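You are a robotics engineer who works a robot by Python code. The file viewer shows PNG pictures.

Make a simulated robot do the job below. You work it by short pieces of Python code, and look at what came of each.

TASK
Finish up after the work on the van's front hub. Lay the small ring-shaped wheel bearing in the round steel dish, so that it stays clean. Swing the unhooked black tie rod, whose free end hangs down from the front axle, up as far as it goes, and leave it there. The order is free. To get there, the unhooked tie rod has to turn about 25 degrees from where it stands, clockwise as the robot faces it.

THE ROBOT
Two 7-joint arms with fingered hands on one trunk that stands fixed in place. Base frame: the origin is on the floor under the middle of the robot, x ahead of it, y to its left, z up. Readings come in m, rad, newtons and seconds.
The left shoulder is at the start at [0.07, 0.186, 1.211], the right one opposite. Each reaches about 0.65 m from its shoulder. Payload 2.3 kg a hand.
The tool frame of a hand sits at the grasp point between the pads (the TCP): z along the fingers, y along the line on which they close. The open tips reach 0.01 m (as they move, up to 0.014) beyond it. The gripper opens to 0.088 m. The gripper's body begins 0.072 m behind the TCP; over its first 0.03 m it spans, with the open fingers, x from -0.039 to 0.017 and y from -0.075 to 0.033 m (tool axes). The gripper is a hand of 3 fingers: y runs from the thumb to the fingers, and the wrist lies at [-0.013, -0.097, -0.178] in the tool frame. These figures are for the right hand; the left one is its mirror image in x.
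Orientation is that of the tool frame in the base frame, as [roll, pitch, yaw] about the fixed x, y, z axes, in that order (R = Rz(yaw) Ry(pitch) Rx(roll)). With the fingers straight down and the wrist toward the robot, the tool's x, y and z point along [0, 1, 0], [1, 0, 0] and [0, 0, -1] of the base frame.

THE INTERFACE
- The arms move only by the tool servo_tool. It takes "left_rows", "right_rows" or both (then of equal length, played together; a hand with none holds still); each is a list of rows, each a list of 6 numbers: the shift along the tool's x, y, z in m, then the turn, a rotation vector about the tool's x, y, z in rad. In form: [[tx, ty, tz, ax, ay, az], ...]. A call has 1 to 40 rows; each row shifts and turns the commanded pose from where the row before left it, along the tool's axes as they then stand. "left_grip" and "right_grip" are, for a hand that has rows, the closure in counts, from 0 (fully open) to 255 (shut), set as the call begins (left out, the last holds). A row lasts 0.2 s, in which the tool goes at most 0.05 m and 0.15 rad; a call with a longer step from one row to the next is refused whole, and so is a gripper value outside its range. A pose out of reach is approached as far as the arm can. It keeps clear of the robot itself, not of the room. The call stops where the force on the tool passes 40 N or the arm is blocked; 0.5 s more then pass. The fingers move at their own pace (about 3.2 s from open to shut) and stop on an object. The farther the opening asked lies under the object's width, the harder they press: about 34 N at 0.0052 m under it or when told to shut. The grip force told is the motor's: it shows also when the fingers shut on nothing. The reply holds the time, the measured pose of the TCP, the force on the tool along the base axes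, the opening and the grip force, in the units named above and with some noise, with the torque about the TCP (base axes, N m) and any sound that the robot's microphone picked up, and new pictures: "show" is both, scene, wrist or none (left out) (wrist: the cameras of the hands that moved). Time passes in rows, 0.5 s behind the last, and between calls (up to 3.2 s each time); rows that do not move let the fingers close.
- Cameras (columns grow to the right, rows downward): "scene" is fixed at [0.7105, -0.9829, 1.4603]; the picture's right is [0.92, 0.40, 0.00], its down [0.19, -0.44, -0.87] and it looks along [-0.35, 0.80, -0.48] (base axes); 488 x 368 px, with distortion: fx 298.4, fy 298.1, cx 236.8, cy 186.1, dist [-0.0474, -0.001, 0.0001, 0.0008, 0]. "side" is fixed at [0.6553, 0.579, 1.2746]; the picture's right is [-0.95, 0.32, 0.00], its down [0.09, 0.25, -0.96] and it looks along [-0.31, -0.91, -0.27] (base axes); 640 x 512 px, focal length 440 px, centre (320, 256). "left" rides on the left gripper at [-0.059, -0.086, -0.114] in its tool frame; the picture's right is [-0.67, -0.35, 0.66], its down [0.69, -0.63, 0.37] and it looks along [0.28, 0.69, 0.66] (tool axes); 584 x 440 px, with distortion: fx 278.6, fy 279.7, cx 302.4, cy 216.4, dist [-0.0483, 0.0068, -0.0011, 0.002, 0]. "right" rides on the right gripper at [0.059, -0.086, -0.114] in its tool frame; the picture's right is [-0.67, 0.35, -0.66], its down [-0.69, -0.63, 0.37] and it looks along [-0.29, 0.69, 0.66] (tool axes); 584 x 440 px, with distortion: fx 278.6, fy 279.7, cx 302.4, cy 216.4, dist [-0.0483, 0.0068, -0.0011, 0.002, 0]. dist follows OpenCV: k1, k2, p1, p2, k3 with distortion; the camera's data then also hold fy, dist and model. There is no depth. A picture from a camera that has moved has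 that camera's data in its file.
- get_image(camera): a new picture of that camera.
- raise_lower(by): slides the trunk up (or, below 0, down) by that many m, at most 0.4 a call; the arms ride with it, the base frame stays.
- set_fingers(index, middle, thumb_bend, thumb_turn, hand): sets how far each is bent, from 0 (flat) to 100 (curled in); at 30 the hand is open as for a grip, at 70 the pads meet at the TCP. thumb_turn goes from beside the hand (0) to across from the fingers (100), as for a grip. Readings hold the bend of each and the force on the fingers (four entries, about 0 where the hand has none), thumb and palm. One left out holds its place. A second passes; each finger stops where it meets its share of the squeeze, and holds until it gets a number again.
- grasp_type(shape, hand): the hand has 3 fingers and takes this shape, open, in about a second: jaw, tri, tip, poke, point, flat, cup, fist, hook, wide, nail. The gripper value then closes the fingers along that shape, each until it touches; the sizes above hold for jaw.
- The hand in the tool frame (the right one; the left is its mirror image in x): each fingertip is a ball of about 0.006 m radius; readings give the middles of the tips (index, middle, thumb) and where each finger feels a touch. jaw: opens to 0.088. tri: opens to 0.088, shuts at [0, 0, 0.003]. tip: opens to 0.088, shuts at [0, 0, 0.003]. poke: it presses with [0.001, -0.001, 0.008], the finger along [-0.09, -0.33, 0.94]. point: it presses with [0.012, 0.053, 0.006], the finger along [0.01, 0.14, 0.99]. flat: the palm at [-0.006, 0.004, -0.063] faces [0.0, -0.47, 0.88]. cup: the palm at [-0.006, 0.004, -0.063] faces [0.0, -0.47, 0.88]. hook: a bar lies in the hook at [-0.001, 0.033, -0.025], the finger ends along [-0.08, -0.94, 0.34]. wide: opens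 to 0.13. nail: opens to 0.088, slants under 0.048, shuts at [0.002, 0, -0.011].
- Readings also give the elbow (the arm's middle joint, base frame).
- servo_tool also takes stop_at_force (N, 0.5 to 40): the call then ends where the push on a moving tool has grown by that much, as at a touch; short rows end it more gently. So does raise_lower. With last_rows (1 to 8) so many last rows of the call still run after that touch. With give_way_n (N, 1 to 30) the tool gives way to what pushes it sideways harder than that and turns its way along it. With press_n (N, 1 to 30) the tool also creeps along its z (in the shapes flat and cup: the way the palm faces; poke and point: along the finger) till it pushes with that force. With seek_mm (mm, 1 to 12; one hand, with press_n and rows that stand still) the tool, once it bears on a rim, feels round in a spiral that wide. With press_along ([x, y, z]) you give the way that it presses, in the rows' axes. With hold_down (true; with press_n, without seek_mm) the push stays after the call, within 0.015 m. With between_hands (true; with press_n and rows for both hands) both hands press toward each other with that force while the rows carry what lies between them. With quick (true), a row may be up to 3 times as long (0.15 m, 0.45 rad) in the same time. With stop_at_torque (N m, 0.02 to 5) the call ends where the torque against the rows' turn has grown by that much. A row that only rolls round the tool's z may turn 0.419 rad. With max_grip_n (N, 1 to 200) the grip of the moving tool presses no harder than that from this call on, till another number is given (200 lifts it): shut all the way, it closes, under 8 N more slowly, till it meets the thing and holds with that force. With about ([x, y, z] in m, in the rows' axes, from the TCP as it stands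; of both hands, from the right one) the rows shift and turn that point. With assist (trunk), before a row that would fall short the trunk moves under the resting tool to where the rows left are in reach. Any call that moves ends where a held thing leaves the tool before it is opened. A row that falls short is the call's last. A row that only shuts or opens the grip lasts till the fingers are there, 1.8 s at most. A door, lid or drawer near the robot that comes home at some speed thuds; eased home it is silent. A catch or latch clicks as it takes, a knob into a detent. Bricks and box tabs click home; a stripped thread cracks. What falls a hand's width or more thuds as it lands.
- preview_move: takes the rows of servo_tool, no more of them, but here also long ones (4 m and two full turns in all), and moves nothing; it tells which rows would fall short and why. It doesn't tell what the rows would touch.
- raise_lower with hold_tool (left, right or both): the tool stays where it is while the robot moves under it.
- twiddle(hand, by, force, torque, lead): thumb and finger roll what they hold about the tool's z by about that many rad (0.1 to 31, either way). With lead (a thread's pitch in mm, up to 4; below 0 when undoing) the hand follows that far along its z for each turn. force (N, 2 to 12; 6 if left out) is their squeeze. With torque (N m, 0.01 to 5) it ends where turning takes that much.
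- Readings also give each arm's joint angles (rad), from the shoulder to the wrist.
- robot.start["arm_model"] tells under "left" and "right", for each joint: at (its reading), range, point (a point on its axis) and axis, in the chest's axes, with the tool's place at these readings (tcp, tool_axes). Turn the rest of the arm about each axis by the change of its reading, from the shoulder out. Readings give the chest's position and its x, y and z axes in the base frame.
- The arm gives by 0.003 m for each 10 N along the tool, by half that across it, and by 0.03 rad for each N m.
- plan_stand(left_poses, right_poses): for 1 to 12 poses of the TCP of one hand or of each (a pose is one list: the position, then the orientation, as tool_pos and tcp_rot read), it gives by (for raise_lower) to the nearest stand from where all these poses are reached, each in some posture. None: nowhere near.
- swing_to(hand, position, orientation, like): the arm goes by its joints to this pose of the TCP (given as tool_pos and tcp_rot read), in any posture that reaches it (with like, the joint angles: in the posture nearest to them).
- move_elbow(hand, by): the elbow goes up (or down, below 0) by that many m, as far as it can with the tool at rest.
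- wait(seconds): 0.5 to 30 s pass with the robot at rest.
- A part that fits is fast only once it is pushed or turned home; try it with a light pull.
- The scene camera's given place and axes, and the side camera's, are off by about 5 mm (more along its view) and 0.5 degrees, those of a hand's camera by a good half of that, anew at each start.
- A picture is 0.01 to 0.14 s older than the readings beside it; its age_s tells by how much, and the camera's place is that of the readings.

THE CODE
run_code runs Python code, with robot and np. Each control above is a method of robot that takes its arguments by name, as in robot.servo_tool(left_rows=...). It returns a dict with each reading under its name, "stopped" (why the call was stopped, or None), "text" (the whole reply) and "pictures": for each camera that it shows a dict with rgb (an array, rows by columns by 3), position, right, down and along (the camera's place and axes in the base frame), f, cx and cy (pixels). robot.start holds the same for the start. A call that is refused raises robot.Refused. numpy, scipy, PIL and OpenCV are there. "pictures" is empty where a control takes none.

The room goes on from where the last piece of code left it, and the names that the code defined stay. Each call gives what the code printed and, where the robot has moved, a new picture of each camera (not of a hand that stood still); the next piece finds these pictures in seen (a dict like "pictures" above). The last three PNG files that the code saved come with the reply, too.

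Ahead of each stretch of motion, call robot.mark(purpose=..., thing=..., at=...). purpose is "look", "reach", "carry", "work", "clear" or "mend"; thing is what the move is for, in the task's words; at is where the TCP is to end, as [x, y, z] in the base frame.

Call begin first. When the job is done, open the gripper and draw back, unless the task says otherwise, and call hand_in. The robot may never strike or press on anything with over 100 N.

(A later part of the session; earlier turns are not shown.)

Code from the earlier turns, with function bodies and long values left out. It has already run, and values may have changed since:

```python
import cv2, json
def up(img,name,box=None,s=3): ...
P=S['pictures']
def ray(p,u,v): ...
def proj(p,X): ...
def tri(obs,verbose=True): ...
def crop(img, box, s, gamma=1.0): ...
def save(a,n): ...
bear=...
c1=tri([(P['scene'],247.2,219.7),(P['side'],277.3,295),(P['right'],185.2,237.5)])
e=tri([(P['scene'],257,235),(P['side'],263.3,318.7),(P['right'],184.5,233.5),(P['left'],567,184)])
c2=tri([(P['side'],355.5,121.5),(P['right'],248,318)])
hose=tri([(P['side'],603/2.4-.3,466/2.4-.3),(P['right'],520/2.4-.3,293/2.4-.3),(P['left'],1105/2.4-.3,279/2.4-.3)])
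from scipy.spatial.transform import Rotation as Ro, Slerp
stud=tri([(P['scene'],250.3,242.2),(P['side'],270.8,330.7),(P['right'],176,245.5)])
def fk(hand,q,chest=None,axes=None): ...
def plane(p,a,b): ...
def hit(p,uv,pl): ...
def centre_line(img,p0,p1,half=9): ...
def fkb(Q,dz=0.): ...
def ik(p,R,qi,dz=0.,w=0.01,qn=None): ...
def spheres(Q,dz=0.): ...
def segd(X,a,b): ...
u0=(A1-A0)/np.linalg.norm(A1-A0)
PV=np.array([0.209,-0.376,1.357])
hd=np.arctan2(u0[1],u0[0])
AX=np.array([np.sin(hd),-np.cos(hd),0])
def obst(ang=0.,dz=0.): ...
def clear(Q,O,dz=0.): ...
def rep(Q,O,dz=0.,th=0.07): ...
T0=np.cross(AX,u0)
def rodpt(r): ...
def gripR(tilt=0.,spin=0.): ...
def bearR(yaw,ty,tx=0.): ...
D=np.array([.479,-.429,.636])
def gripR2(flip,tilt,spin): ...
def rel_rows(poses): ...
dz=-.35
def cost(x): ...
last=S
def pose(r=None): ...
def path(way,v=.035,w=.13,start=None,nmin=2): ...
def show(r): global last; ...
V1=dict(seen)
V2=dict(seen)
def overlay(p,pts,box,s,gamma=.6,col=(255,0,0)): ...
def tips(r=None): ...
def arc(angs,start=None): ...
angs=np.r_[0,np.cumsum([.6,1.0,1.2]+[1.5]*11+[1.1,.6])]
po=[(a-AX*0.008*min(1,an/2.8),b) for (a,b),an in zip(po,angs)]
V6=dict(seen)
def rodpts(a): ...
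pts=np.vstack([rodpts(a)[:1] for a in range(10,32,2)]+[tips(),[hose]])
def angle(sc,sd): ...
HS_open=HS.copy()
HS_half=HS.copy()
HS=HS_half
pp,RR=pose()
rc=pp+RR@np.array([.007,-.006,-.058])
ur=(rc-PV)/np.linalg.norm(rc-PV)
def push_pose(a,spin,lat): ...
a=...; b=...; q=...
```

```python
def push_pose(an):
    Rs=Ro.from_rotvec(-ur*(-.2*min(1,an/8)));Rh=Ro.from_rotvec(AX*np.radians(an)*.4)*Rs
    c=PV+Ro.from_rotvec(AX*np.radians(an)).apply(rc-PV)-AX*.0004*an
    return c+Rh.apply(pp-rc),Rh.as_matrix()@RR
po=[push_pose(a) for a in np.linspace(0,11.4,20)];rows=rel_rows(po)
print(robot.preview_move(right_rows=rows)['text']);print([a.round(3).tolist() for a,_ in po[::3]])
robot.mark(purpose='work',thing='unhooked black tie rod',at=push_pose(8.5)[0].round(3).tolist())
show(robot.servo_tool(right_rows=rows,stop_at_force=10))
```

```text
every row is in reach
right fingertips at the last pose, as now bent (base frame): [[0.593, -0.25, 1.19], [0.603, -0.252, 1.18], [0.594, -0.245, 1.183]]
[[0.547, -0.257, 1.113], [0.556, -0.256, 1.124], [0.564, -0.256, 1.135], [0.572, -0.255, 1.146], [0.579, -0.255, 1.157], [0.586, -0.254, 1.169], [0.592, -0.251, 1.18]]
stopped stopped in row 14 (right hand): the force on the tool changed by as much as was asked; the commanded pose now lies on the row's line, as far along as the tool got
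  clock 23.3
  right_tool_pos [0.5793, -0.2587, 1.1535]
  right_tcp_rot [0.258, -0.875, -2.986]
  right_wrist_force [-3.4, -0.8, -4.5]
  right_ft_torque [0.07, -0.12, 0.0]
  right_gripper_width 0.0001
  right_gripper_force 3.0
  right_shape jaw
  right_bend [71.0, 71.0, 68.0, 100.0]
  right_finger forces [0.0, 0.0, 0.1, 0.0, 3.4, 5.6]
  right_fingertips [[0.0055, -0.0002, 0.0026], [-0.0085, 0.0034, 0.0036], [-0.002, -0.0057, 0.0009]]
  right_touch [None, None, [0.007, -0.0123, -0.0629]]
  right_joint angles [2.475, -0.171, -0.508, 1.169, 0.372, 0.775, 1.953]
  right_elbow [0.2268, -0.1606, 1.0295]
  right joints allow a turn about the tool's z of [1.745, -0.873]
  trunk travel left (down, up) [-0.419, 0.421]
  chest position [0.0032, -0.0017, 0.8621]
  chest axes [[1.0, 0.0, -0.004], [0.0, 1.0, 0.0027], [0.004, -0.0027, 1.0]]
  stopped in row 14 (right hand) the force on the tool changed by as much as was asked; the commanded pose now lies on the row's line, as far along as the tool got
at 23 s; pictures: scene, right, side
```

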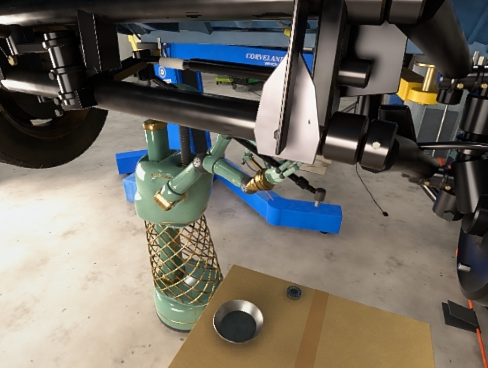

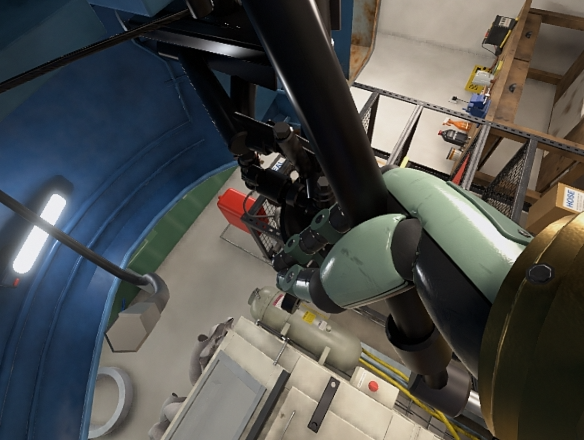

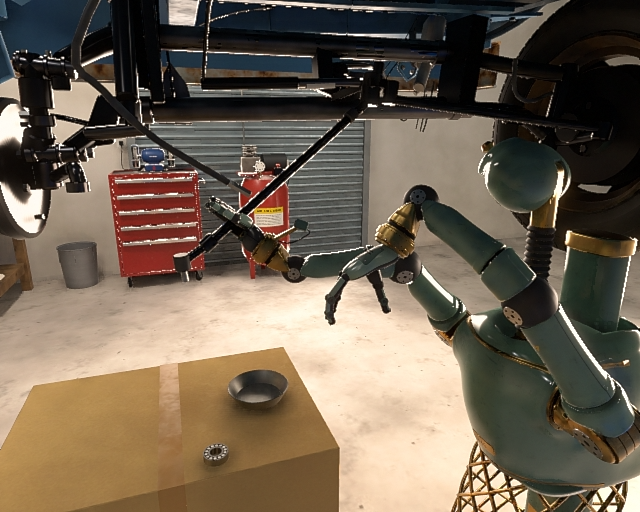

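```python
V7=dict(seen)
a=crop(V7['side']['rgb'],(160,230,220,290),10,0.6); b=crop(V7['scene']['rgb'],(285,160,345,220),10,0.6);save(np.hstack([a,b]),'b.png')
save(crop(V7['side']['rgb'],(160,40,420,300),5,0.5),'a.png')
print(last['text'])
```

```text
clock: 23.3
left_tool_pos: [0.3778, -0.0359, 0.9969]
left_tcp_rot: [-3.137, -0.002, 1.573]
left_wrist_force: [-0.2, -0.5, -0.2]
left_ft_torque: [0.03, -0.01, 0.02]
left_gripper_width: 0.0875
left_gripper_force: 0.2
left_shape: jaw
left_bend: [30.0, 30.0, 30.0, 97.0]
left_finger forces: [0.1, 0.0, 0.0, 0.1, 0.0, 0.1]
left_fingertips: [[-0.005, 0.0487, 0.0019], [0.0087, 0.0505, 0.0029], [0.0002, -0.0504, 0.0013]]
left_joint angles: [2.606, -0.164, 1.445, 0.717, 1.965, 1.737, -2.25]
left_elbow: [0.184, 0.1255, 1.0508]
right_tool_pos: [0.5793, -0.2587, 1.1535]
right_tcp_rot: [0.258, -0.875, -2.986]
right_wrist_force: [-3.4, -0.8, -4.5]
right_ft_torque: [0.07, -0.12, 0.0]
right_gripper_width: 0.0001
right_gripper_force: 3.0
right_shape: jaw
right_bend: [71.0, 71.0, 68.0, 100.0]
right_finger forces: [0.0, 0.0, 0.1, 0.0, 3.4, 5.6]
right_fingertips: [[0.0055, -0.0002, 0.0026], [-0.0085, 0.0034, 0.0036], [-0.002, -0.0057, 0.0009]]
right_touch: [-, -, [0.007, -0.0123, -0.0629]]
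right_joint angles: [2.475, -0.171, -0.508, 1.169, 0.372, 0.775, 1.953]
right_elbow: [0.2268, -0.1606, 1.0295]
right joints allow a turn about the tool's z of: [1.745, -0.873]
trunk travel left (down, up): [-0.419, 0.421]
chest position: [0.0032, -0.0017, 0.8621]
chest axes: [[1.0, 0.0, -0.004], [0.0, 1.0, 0.0027], [0.004, -0.0027, 1.0]]
stopped in row 14 (right hand): the force on the tool changed by as much as was asked; the commanded pose now lies on the row's line, as far along as the tool got
at 23 s; pictures: b.png, a.png
```

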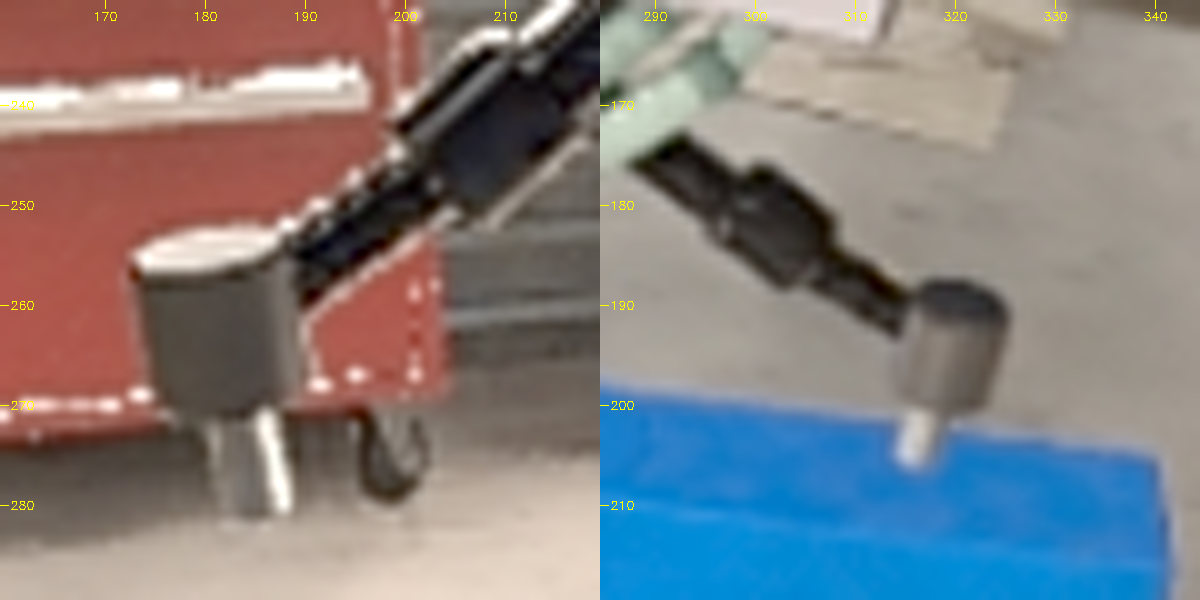

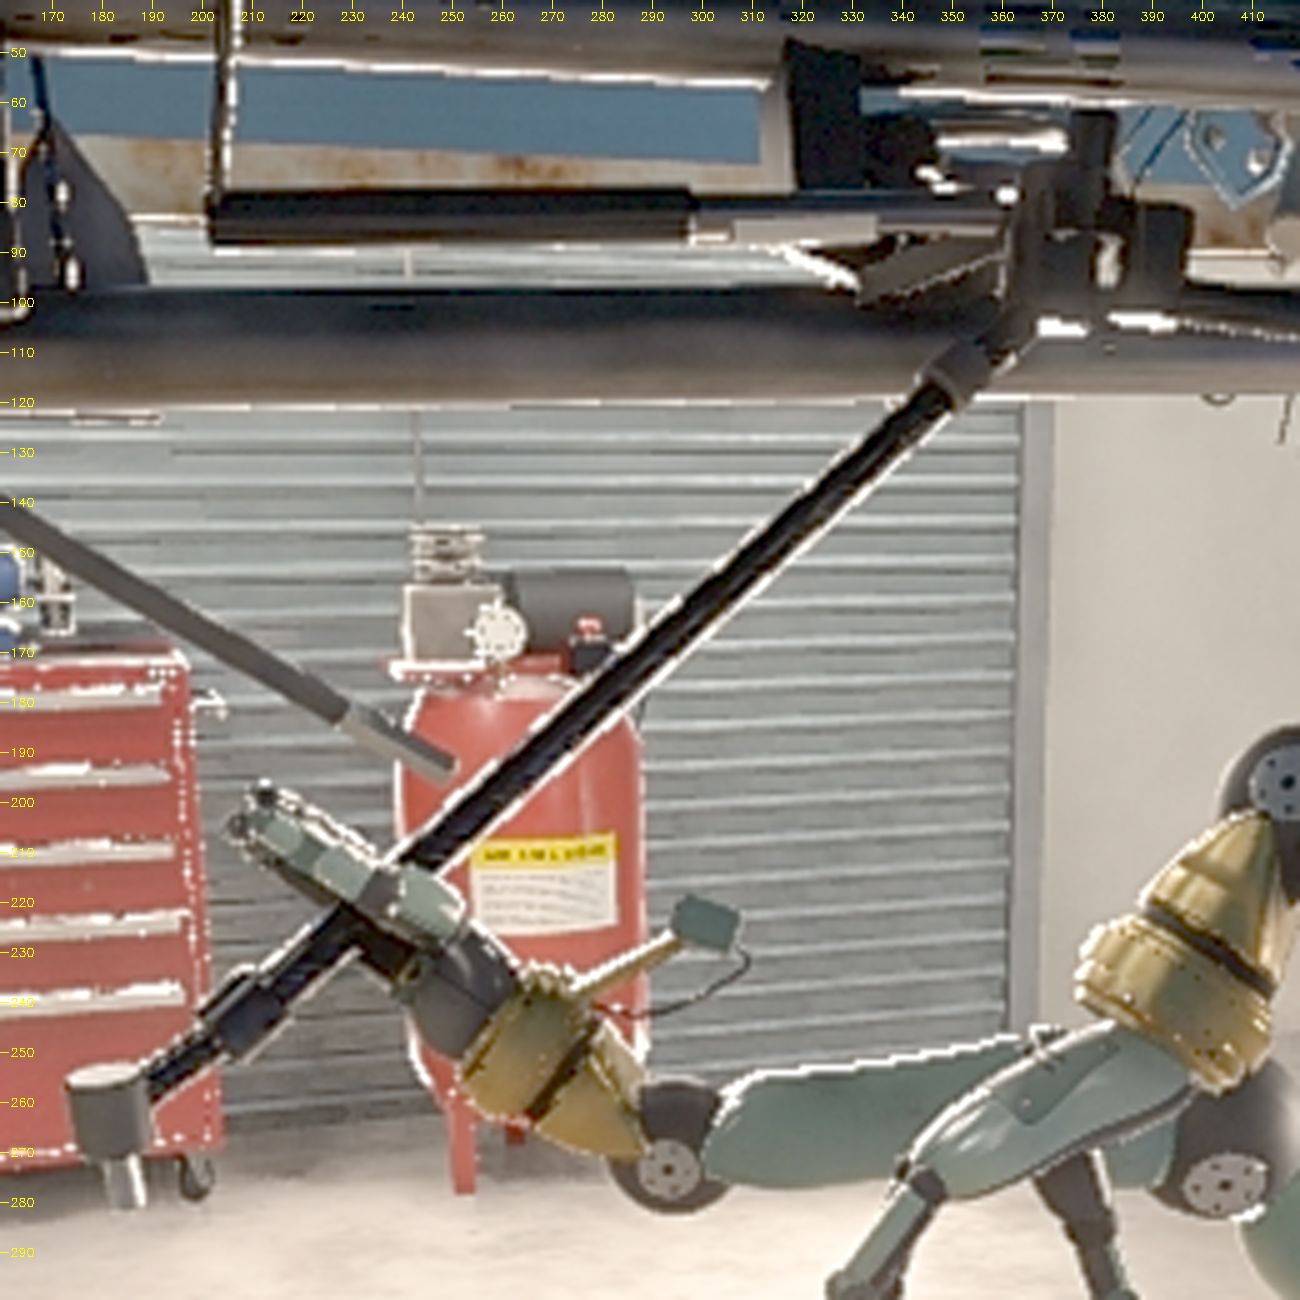

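```python
angle((319.5,194.5),(181.5,262))
def circ(c,r,n=16):
    t=np.linspace(0,2*np.pi,n,endpoint=False);return np.array(c)+r*np.stack([np.cos(t),np.sin(t),0*t],1)
def around(p,c,pts,h=22,s=10,g=.8):
    u,v=proj(p,c)[0].round().astype(int);return overlay(p,pts,(u-h,v-h,u+h,v+h),s,g)
pts=np.vstack([circ(bear,.026),bear])
save(np.vstack([np.hstack([around(p,bear,pts) for p in(P['right'],V1['right'],V2['right'])]),np.hstack([around(p,bear,pts) for p in(V2['left'],V7['side'],V7['scene'])])]),'a.png')
dc=np.array([.479,-.429,.653]);pts=np.vstack([circ(dc,.079,24),circ([.479,-.429,.622],.058,24)])
save(np.hstack([around(p,dc,pts,45,6) for p in(V2['right'],V7['side'],V7['scene'])]),'b.png')
```

```text
[ 0.6421 -0.2517  1.0463] [[1.0, 0.3], [1.6, -0.3]]
turned 24.017731101896615 heading 16.5679188160961 radius 0.5473411348237077 0.5461320357962688
at 23 s; pictures: a.png, b.png
```

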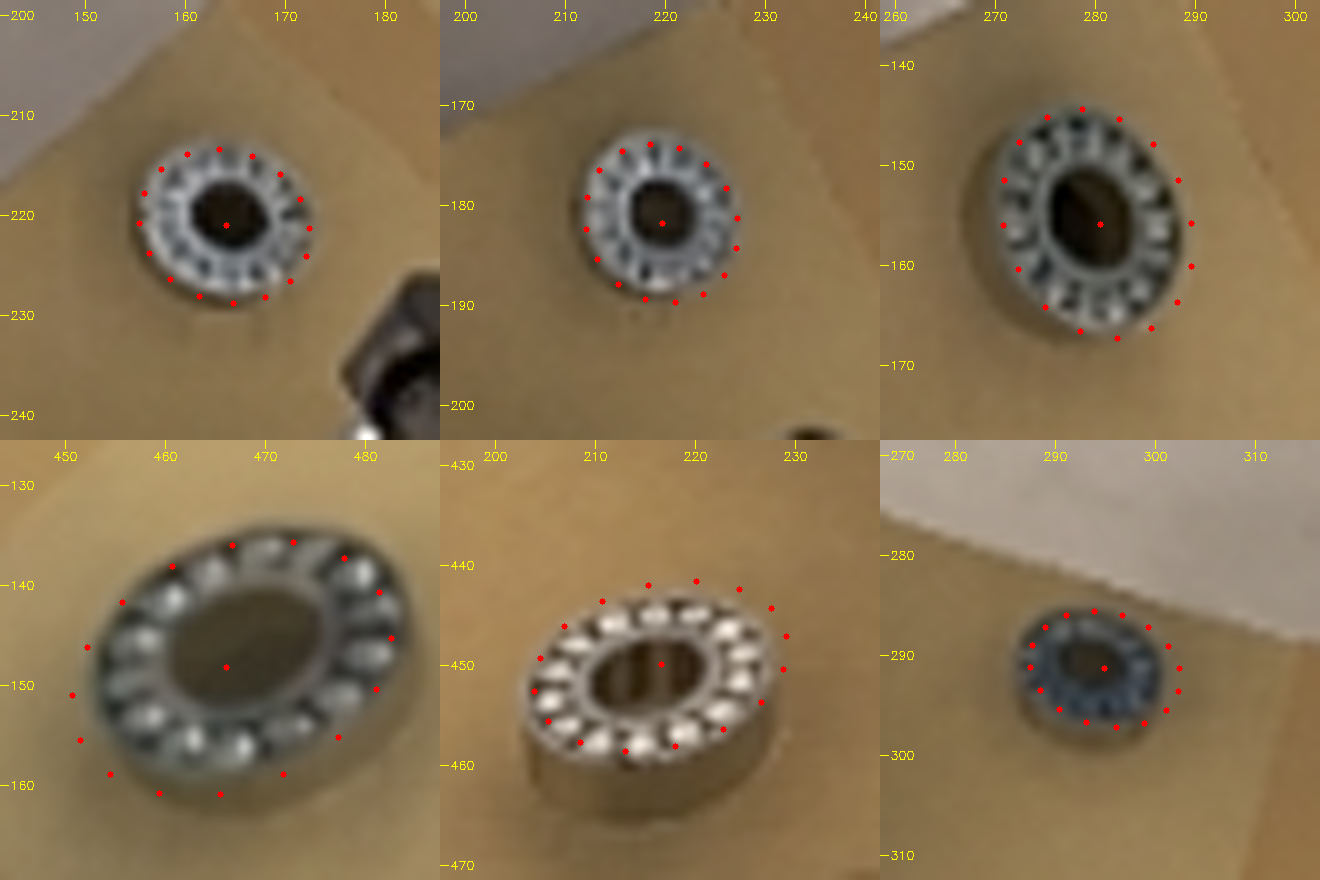

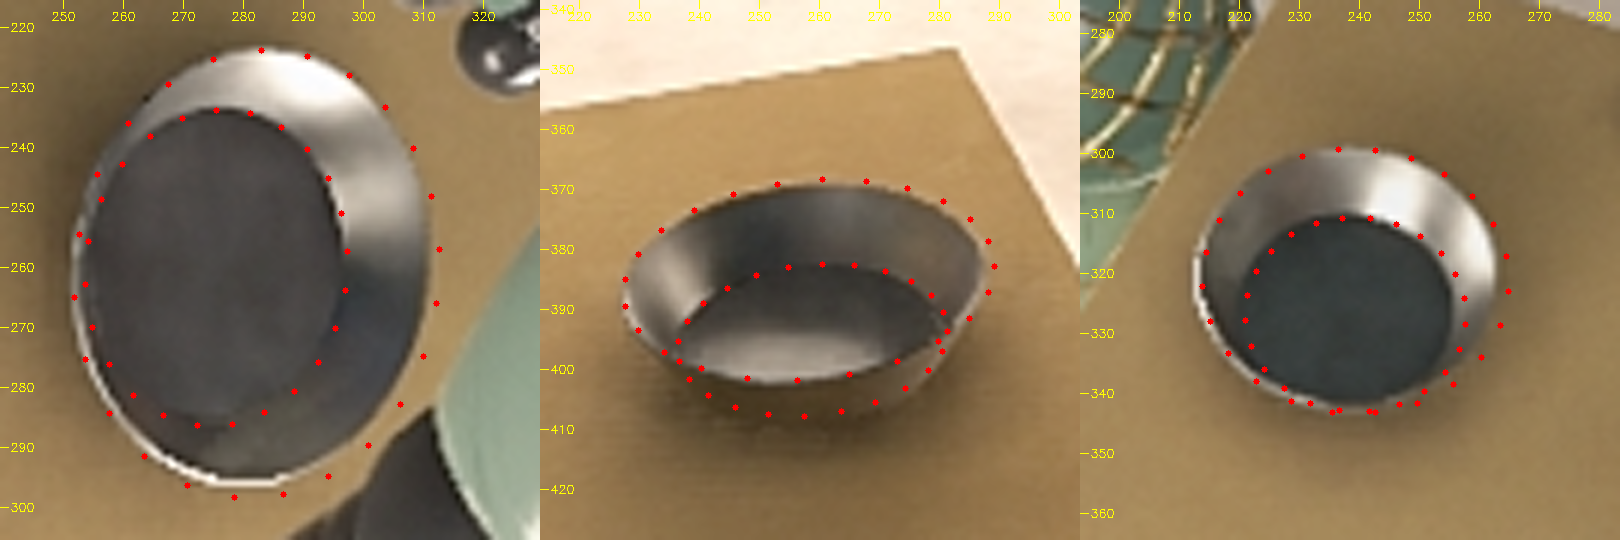

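```python
pp,RR=pose();Tn=Ro.from_rotvec(AX*np.radians(24)).apply(T0)
rows=rel_rows([(pp+Tn*s,RR) for s in np.linspace(0,.006,5)])+[[0]*6]*3
show(robot.servo_tool(right_rows=rows,right_grip=45));print('along',(pose()[0]-pp)@Tn,np.array(last['right_wrist_force'])@Tn)
```

```text
stopped None
  clock 25.1
  right_tool_pos [0.5807, -0.26, 1.156]
  right_tcp_rot [0.254, -0.873, -2.982]
  right_wrist_force [-4.6, -5.7, -8.2]
  right_mean force [-4.15, -4.88, -8.51]
  right_ft_torque [0.04, -0.32, 0.17]
  right_gripper_width 0.0734
  right_gripper_force 0.0
  right_shape jaw
  right_bend [37.0, 37.0, 39.0, 98.0]
  right_finger forces [0.0, 0.1, 0.0, 0.1, 0.6, 10.3]
  right_fingertips [[0.0049, 0.0389, 0.0046], [-0.0093, 0.0414, 0.0039], [-0.0001, -0.042, 0.0025]]
  right_touch [None, None, [0.0089, -0.0156, -0.0667]]
  right_joint angles [2.471, -0.168, -0.508, 1.143, 0.374, 0.761, 1.948]
  right_elbow [0.2265, -0.1596, 1.0295]
  right joints allow a turn about the tool's z of [1.571, -0.873]
  trunk travel left (down, up) [-0.419, 0.421]
  chest position [0.0038, -0.0052, 0.8608]
  chest axes [[1.0, -0.0002, -0.0046], [0.0002, 1.0, 0.0058], [0.0046, -0.0058, 1.0]]
along 0.002610564946452294 -10.13535758213949
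at 25 s; pictures: scene, right, side
```

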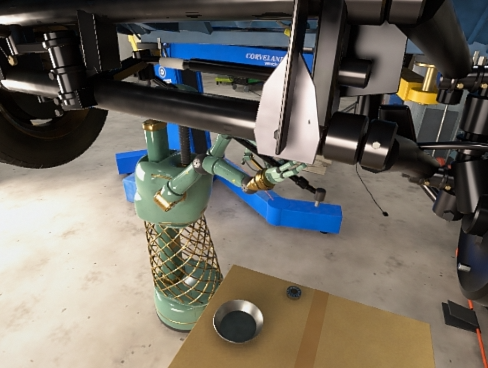

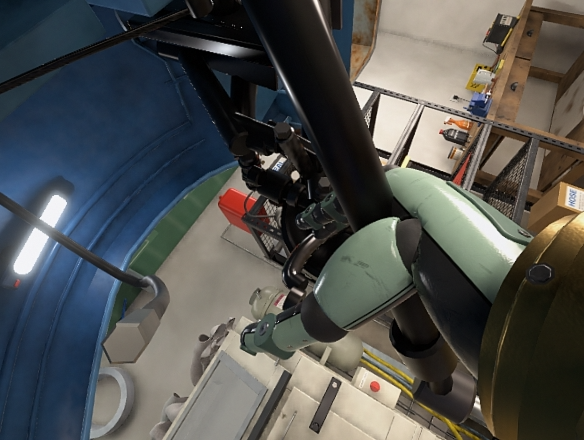

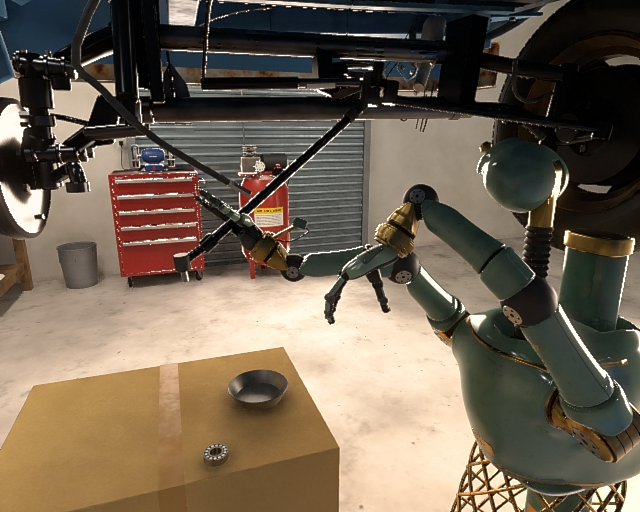

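```python
V8=dict(seen)
def shift(Va,Vb):
    out=[]
    for cam,(x0,y0,x1,y1) in(('side',(171,250,194,268)),('scene',(311,185,328,198))):
        a=cv2.resize(Va[cam]['rgb'][y0:y1,x0:x1],None,fx=10,fy=10,interpolation=cv2.INTER_CUBIC);b=cv2.resize(Vb[cam]['rgb'][y0-14:y1+14,x0-14:x1+14],None,fx=10,fy=10,interpolation=cv2.INTER_CUBIC)
        m=cv2.matchTemplate(b,a,cv2.TM_CCOEFF_NORMED);_,mx,_,l=cv2.minMaxLoc(m);out.append((cam,round(l[0]/10-14,1),round(l[1]/10-14,1),round(mx,2)))
    return out
print(shift(V7,V8))
pp,RR=pose()
rows=rel_rows([(pp+(Tn+AX*.25)*s,RR) for s in np.linspace(0,.008,5)])+[[0]*6]*2
show(robot.servo_tool(right_rows=rows,stop_at_force=16));print('along',(pose()[0]-pp)@Tn,np.array(last['right_wrist_force'])@Tn)
V9={c:robot.get_image(camera=c)['pictures'][c] for c in('side','scene')};print(shift(V7,V9))
```

```text
[('side', 0.0, 0.0, 1.0), ('scene', 0.0, 0.0, 1.0)]
stopped stopped in row 4 (right hand): the force on the tool changed by as much as was asked; the commanded pose now lies on the row's line, as far along as the tool got
  clock 26.5
  right_tool_pos [0.582, -0.2601, 1.1574]
  right_tcp_rot [0.235, -0.863, -2.971]
  right_wrist_force [-4.1, -0.7, -6.3]
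  right_ft_torque [0.06, -0.13, -0.04]
  right_gripper_width 0.0764
  right_gripper_force 0.0
  right_shape jaw
  right_bend [37.0, 37.0, 37.0, 98.0]
  right_finger forces [0.0, 0.1, 0.0, 0.0, 3.5, 5.8]
  right_fingertips [[0.0049, 0.0389, 0.0046], [-0.0093, 0.0414, 0.0039], [0.0007, -0.0419, 0.0034]]
  right_touch [None, None, [0.0086, -0.0156, -0.0663]]
  right_joint angles [2.454, -0.155, -0.504, 1.121, 0.401, 0.759, 1.929]
  right_elbow [0.2308, -0.1597, 1.0243]
  right joints allow a turn about the tool's z of [1.571, -0.698]
  trunk travel left (down, up) [-0.419, 0.421]
  chest position [0.0039, -0.0032, 0.8605]
  chest axes [[1.0, 0.0007, -0.0033], [-0.0007, 1.0, 0.003], [0.0033, -0.003, 1.0]]
  stopped in row 4 (right hand) the force on the tool changed by as much as was asked; the commanded pose now lies on the row's line, as far along as the tool got
along 0.001853315754708586 -7.5286938204758735
[('side', 0.0, 0.0, 1.0), ('scene', 0.0, 0.0, 1.0)]
at 26 s; pictures: scene, right, side
```

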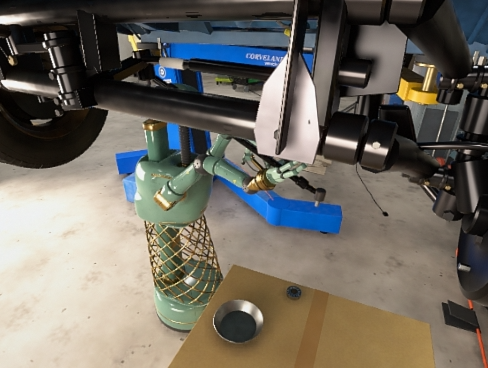

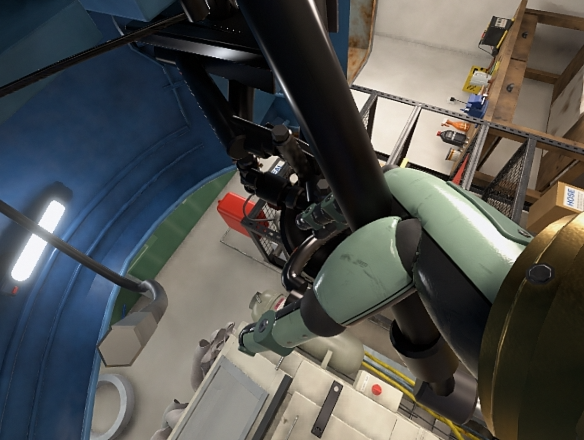

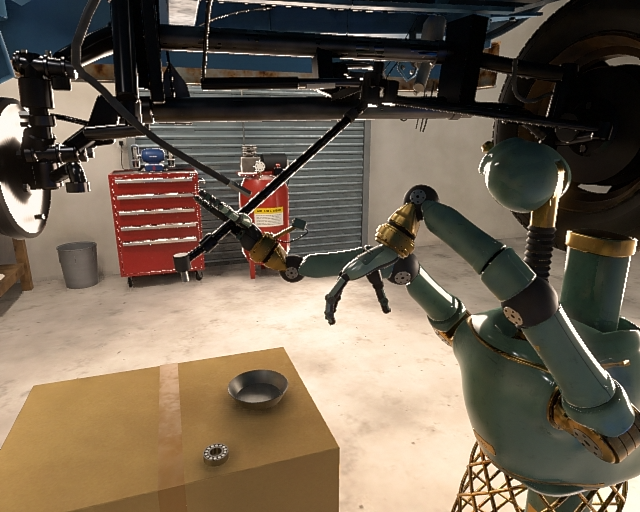

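```python
HS=HS_open.copy();HS[:3,1]=[.039,.041,-.042];HS[3,1]=.047
pp,RR=pose();u1=Ro.from_rotvec(AX*np.radians(24)).apply(u0)
ap=RR[:,2]-u1*(RR[:,2]@u1);ap/=np.linalg.norm(ap)
w1=(pp-ap*.03-RR[:,1]*.006,RR);w2=(pp-ap*.088-RR[:,1]*.009,RR);print(w2[0])
rows=path([w1,w2],v=.028);t=robot.preview_move(right_rows=rows)['text'];print(len(rows),t)
robot.mark(purpose='clear',thing='unhooked black tie rod',at=w2[0].round(3).tolist())
show(robot.servo_tool(right_rows=rows))
V10={c:robot.get_image(camera=c)['pictures'][c] for c in('side','scene')};print(shift(V7,V10))
```

```text
[ 0.5335 -0.2792  1.0858]
5 every row is in reach
right fingertips at the last pose, as now bent (base frame): [[0.547, -0.315, 1.1], [0.556, -0.316, 1.089], [0.521, -0.24, 1.082]]
stopped None
  clock 28.0
  right_tool_pos [0.534, -0.2793, 1.0874]
  right_tcp_rot [0.245, -0.866, -2.978]
  right_wrist_force [-0.1, 0.6, 0.8]
  right_ft_torque [-0.01, -0.01, 0.0]
  right_gripper_width 0.0764
  right_gripper_force 0.0
  right_shape jaw
  right_bend [37.0, 37.0, 37.0, 98.0]
  right_finger forces [0.0, 0.1, 0.1, 0.0, 0.1, 0.0]
  right_fingertips [[0.0049, 0.0389, 0.0046], [-0.0093, 0.0414, 0.0039], [0.0005, -0.0425, 0.0024]]
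  right_joint angles [2.553, -0.182, -0.475, 1.655, 0.274, 1.175, 2.094]
  right_elbow [0.215, -0.1571, 1.0387]
  right joints allow a turn about the tool's z of [1.222, -1.571]
  trunk travel left (down, up) [-0.419, 0.421]
  chest position [0.0038, -0.0019, 0.8629]
  chest axes [[1.0, 0.0, -0.0044], [0.0, 1.0, 0.0017], [0.0044, -0.0017, 1.0]]
[('side', 0.0, 0.0, 0.99), ('scene', 0.0, 0.0, 0.99)]
at 28 s; pictures: scene, right, side
```

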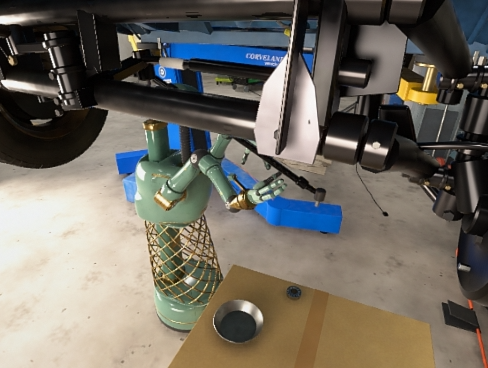

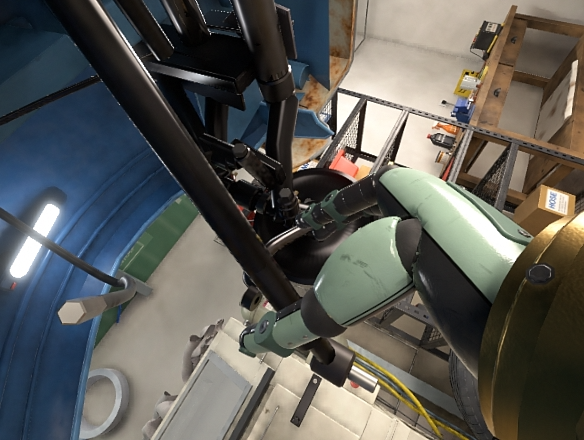

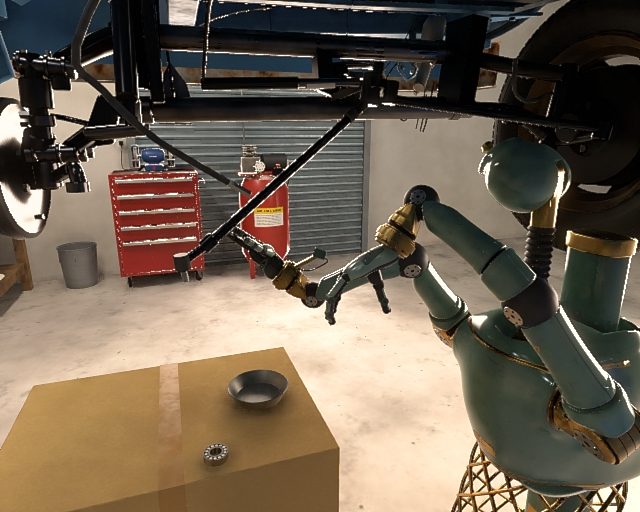

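```python
RB=bearR(.12,-.22,-.045);B=np.array([.607,-.234,.634])
pp,RR=pose();PB=B+[-.004,0,.055];sl=Slerp([0,1],Ro.from_matrix([RR,RB]))
way=[(pp+(PB-pp)*s+np.array([-.012,0,0])*np.sin(np.pi*s),sl(s).as_matrix()) for s in np.linspace(0,1,11)[1:]]
q=np.array(last['right_joint angles']);O24=obst(np.radians(24),dz);mn=1
for a,b in way:
    q,er=ik(a,b,q,dz);c=rep(q,O24,dz,.06);print(a.round(3),q.round(2),round(er,4),c);mn=min([mn]+list(c.values()))
rows=path(way,v=.04,w=.145)
t=robot.preview_move(right_rows=rows+rel_rows([(PB,RB),(B+[.004,0,0],RB),(B+[0,0,.06],RB),(D+[0,0,.06],RB),(D,RB)]))['text'];print(len(rows),t)
if t.startswith('every row') and mn>.03:
    robot.mark(purpose='reach',thing='small ring-shaped wheel bearing',at=B.round(3).tolist())
    show(robot.servo_tool(right_rows=rows))
```

```text
[ 0.537 -0.275  1.048] [ 2.48 -0.15 -0.58  1.71  0.04  1.27  2.1 ] 0.0001 {'rod': 0.033, 'lcam': 0.055}
[ 0.541 -0.27   1.008] [ 2.42 -0.14 -0.68  1.73 -0.16  1.34  2.07] 0.0 {'rod': 0.051, 'lcam': 0.058}
[ 0.545 -0.266  0.968] [ 2.35 -0.14 -0.78  1.72 -0.33  1.37  2.02] 0.0 {'rodend': 0.056}
[ 0.55  -0.261  0.928] [ 2.28 -0.15 -0.87  1.68 -0.47  1.37  1.96] 0.0 {}
[ 0.556 -0.257  0.888] [ 2.2  -0.18 -0.94  1.62 -0.6   1.33  1.91] 0.0 {}
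[ 0.564 -0.252  0.848] [ 2.12 -0.22 -1.01  1.54 -0.72  1.25  1.87] 0.0 {}
[ 0.573 -0.248  0.809] [ 2.03 -0.26 -1.07  1.44 -0.84  1.14  1.87] 0.0 {}
[ 0.582 -0.243  0.769] [ 1.93 -0.3  -1.14  1.3  -0.98  1.01  1.91] 0.0001 {'chest': 0.058}
[ 0.592 -0.239  0.729] [ 1.8  -0.32 -1.22  1.08 -1.18  0.89  2.06] 0.0001 {'chest': 0.055}
[ 0.603 -0.234  0.689] [ 1.63 -0.26 -1.4   0.72 -1.45  0.83  2.39] 0.0004 {'chest': 0.058}
19 every row is in reach
right fingertips at the last pose, as now bent (base frame): [[0.517, -0.422, 0.631], [0.521, -0.435, 0.636], [0.436, -0.436, 0.631]]
stopped None
  clock 33.0
  right_tool_pos [0.6018, -0.2358, 0.6893]
  right_tcp_rot [3.094, 0.218, 1.677]
  right_wrist_force [0.7, 0.2, -0.7]
  right_ft_torque [0.01, 0.0, 0.01]
  right_gripper_width 0.0765
  right_gripper_force 0.0
  right_shape jaw
  right_bend [37.0, 37.0, 37.0, 98.0]
  right_finger forces [0.0, 0.0, 0.1, 0.0, 0.0, 0.0]
  right_fingertips [[0.0038, 0.0393, 0.0051], [-0.0093, 0.0414, 0.0039], [0.0005, -0.0425, 0.0024]]
  right_joint angles [1.67, -0.302, -1.326, 0.827, -1.461, 0.808, 2.307]
  right_elbow [0.291, -0.138, 0.8764]
  right joints allow a turn about the tool's z of [0.349, -0.349]
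  trunk travel left (down, up) [-0.419, 0.421]
  chest position [0.0039, -0.0017, 0.8615]
  chest axes [[1.0, 0.0, -0.0053], [0.0, 1.0, 0.0013], [0.0053, -0.0013, 1.0]]
at 33 s; pictures: scene, right, side
```

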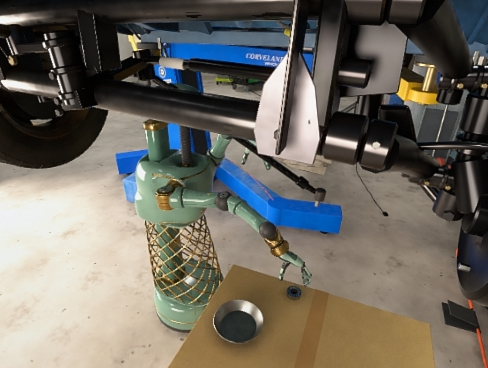

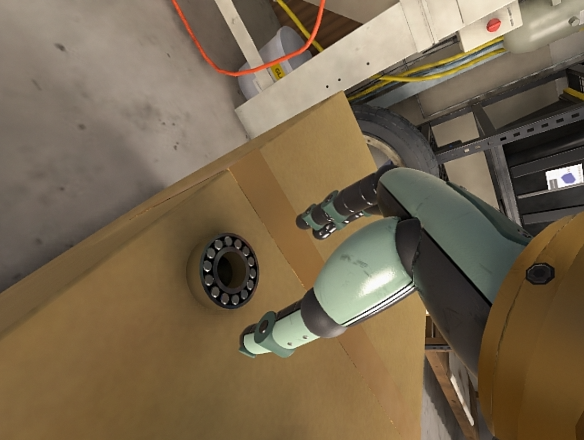

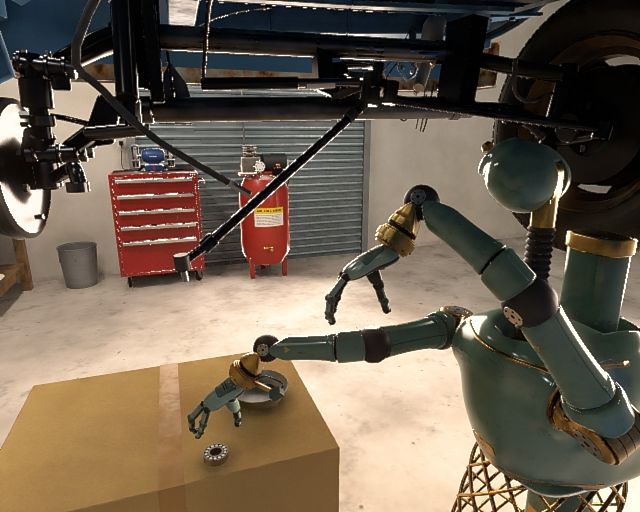

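```python
V11=dict(seen)
pts=np.vstack([circ(bear,.026),bear,circ(bear-[0,0,.016],.026),tips()])
save(overlay(V11['right'],pts,(170,190,350,370),6,.7),'a.png')
save(np.hstack([overlay(V11['side'],pts,(180,400,250,470),10,.7),overlay(V11['scene'],pts,(260,245,330,315),10,.7)]),'b.png')
print(tips())
```

```text
[[ 0.6408 -0.2286  0.6853]
 [ 0.6441 -0.2408  0.6894]
 [ 0.5598 -0.2408  0.6849]]
at 33 s; pictures: a.png, b.png
```

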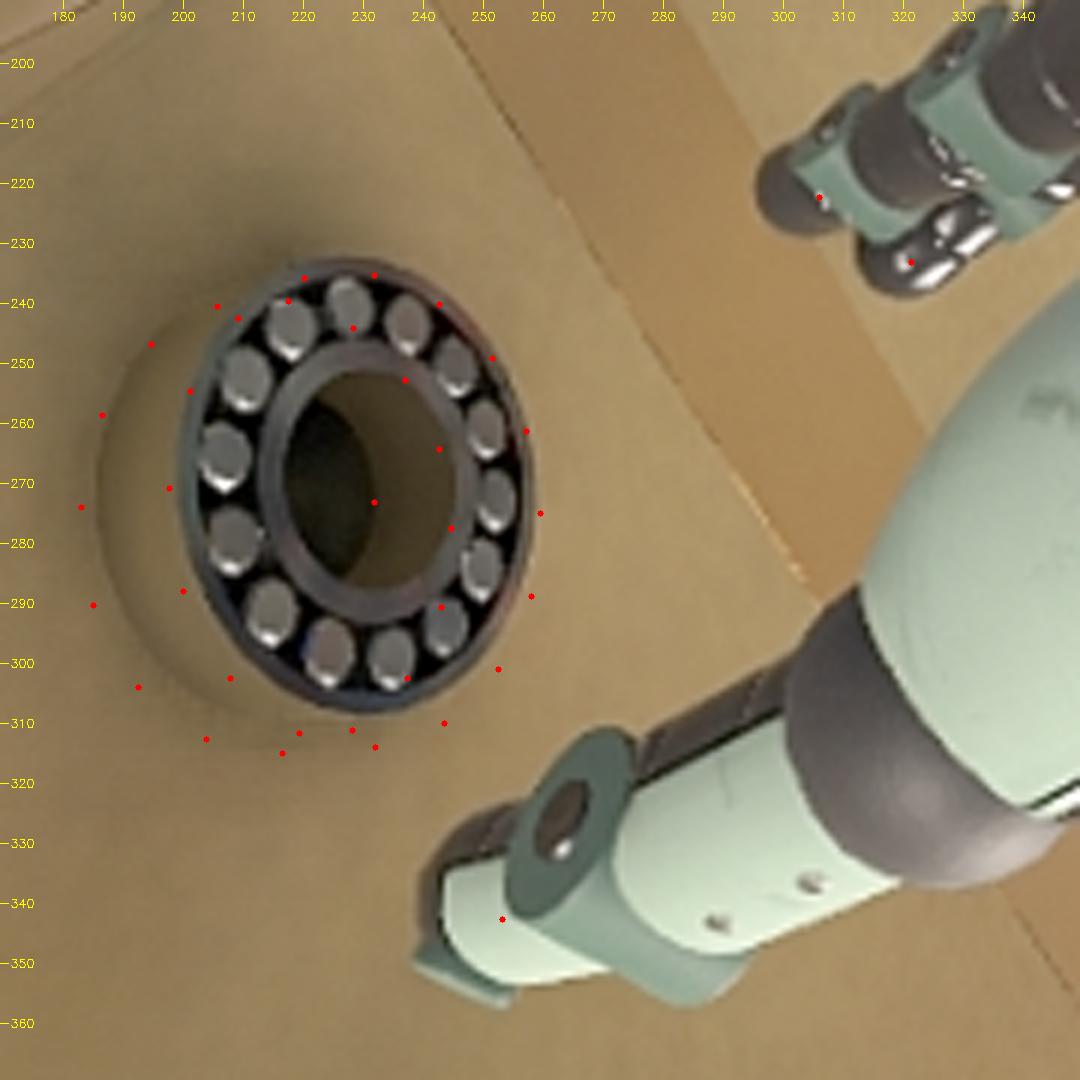

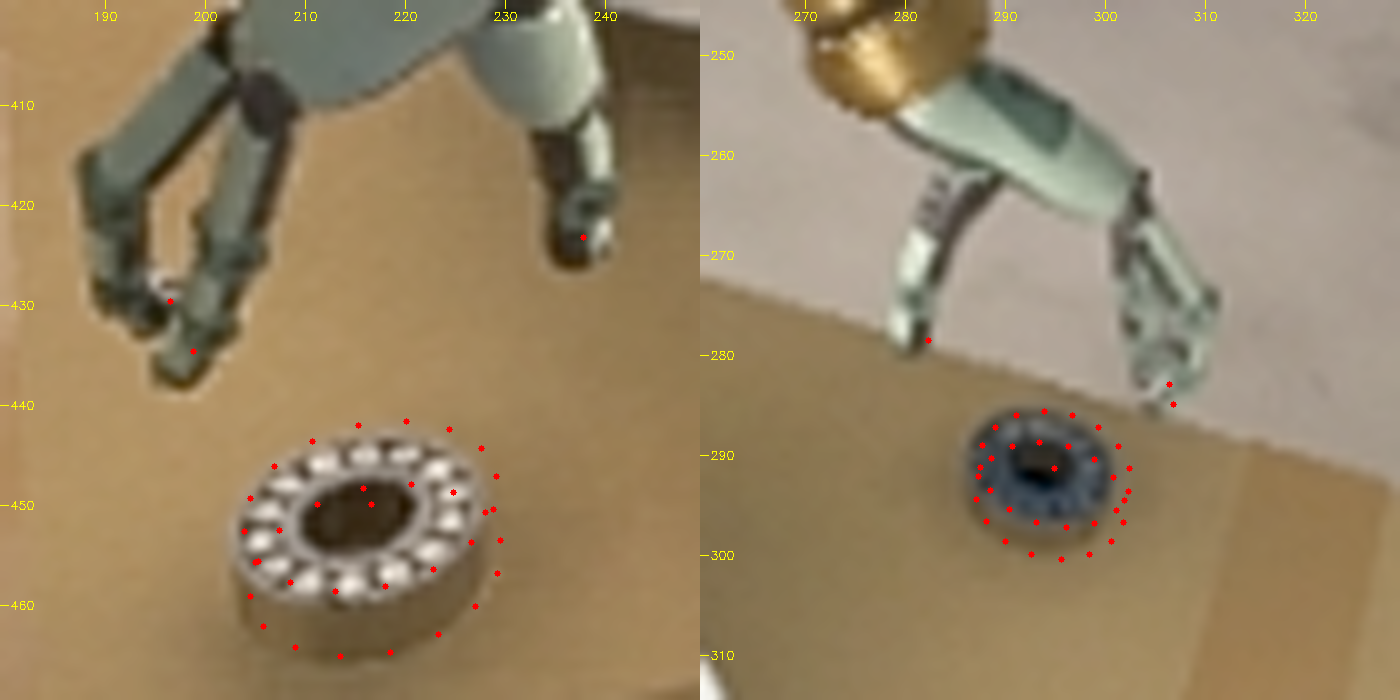

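```python
b2=tri([(V11['side'],215.2+1.3,451.1-.6),(V11['scene'],293.6+1.7,290.8+.5),(V11['right'],231.8+2,269.5+1.7)])
B=np.array([b2[0]+.0005,b2[1]+.0012,.6335]);print(B)
rows=path([(B,RB)],v=.012)
show(robot.servo_tool(right_rows=rows,stop_at_force=4))
if last['stopped'] is None:
    print(tips())
    show(robot.servo_tool(right_rows=[[0]*6],right_grip=255,max_grip_n=18));print(tips())
```

```text
[ 0.6085 -0.2336  0.6357] [[-0.3, -0.3], [0.0, -0.0], [-1.5, 0.3]]
[ 0.609  -0.2324  0.6335]
stopped None
  clock 36.6
  right_tool_pos [0.6091, -0.2319, 0.6339]
  right_tcp_rot [3.095, 0.221, 1.685]
  right_wrist_force [0.7, 0.2, 1.0]
  right_ft_torque [-0.02, 0.0, 0.02]
  right_gripper_width 0.0765
  right_gripper_force 0.1
  right_shape jaw
  right_bend [37.0, 37.0, 37.0, 98.0]
  right_finger forces [0.0, 0.0, 0.0, 0.1, 0.0, 0.0]
  right_fingertips [[0.0053, 0.0388, 0.0046], [-0.0093, 0.0414, 0.0039], [0.0005, -0.0425, 0.0024]]
  right_joint angles [1.518, -0.218, -1.326, 0.628, -1.478, 0.688, 2.398]
  right_elbow [0.2996, -0.1574, 0.84]
  right joints allow a turn about the tool's z of [0.349, -0.175]
  trunk travel left (down, up) [-0.419, 0.421]
  chest position [0.0039, -0.0017, 0.8615]
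  chest axes [[1.0, 0.0, -0.0053], [0.0, 1.0, 0.0013], [0.0053, -0.0013, 1.0]]
[[ 0.6473 -0.2229  0.63  ]
 [ 0.6514 -0.2366  0.634 ]
 [ 0.5671 -0.2372  0.6295]]
stopped None
  clock 38.7
  right_tool_pos [0.6092, -0.2319, 0.6338]
  right_tcp_rot [3.099, 0.219, 1.687]
  right_wrist_force [0.7, 0.8, 0.4]
  right_mean force [-0.04, 0.08, -0.01]
  right_ft_torque [-0.02, 0.05, 0.02]
  right_gripper_width 0.0479
  right_gripper_force 18.2
  right_shape jaw
  right_bend [45.0, 50.0, 52.0, 99.0]
  right_finger forces [3.9, 10.6, 0.0, 0.1, 14.4, 0.1]
  right_fingertips [[0.0044, 0.0308, 0.0045], [-0.0111, 0.0281, 0.0038], [0.0002, -0.026, 0.003]]
  right_touch [[0.004, 0.028, 0.0048], [-0.0079, 0.0245, 0.0034], [0.0023, -0.0219, 0.0028]]
  right_joint angles [1.518, -0.218, -1.328, 0.628, -1.478, 0.689, 2.4]
  right_elbow [0.2996, -0.1574, 0.84]
  right joints allow a turn about the tool's z of [0.349, -0.175]
  trunk travel left (down, up) [-0.419, 0.421]
  chest position [0.0041, -0.0018, 0.8616]
  chest axes [[1.0, 0.0, -0.0056], [0.0, 1.0, 0.0014], [0.0056, -0.0014, 1.0]]
[[ 0.6395 -0.2247  0.6297]
 [ 0.6386 -0.2399  0.6337]
 [ 0.5836 -0.2356  0.6298]]
at 39 s; pictures: scene, right, side
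```

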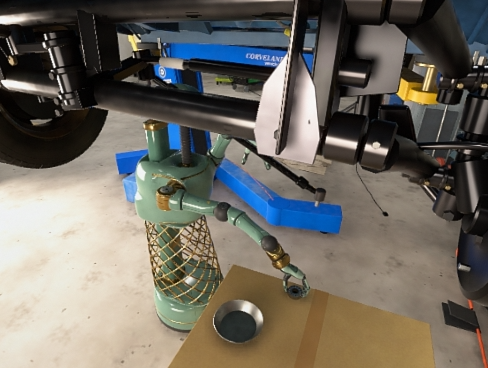

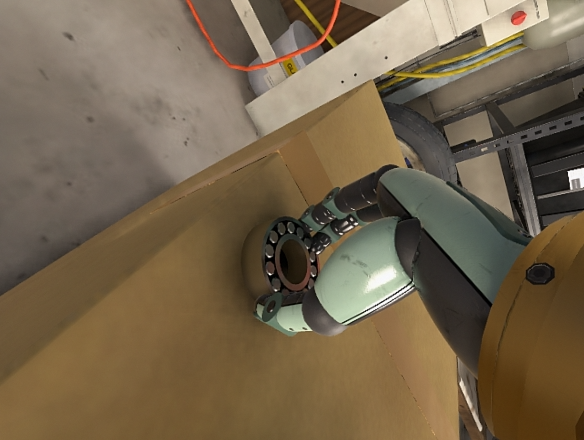

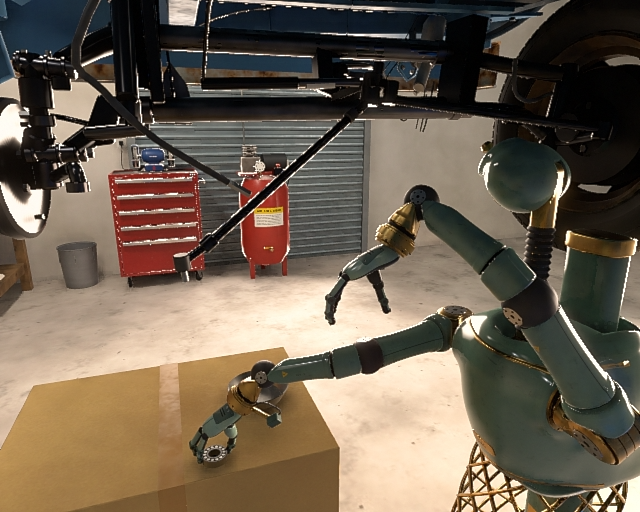

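```python
V12=dict(seen)
pts=np.vstack([circ(b2,.025),b2,tips()])
save(overlay(V12['right'],pts,(220,190,370,340),7,.7),'a.png')
save(np.hstack([overlay(V12['side'],tips(),(180,410,250,480),10,.7),overlay(V12['scene'],tips(),(260,245,330,315),10,.7)]),'b.png')
pp,RR=pose();print(np.array(last['right_touch'])@RR.T+pp)
```

```text
[[ 0.6368 -0.2255  0.6294]
 [ 0.6346 -0.2372  0.6332]
 [ 0.5874 -0.233   0.6297]]
at 39 s; pictures: a.png, b.png
```

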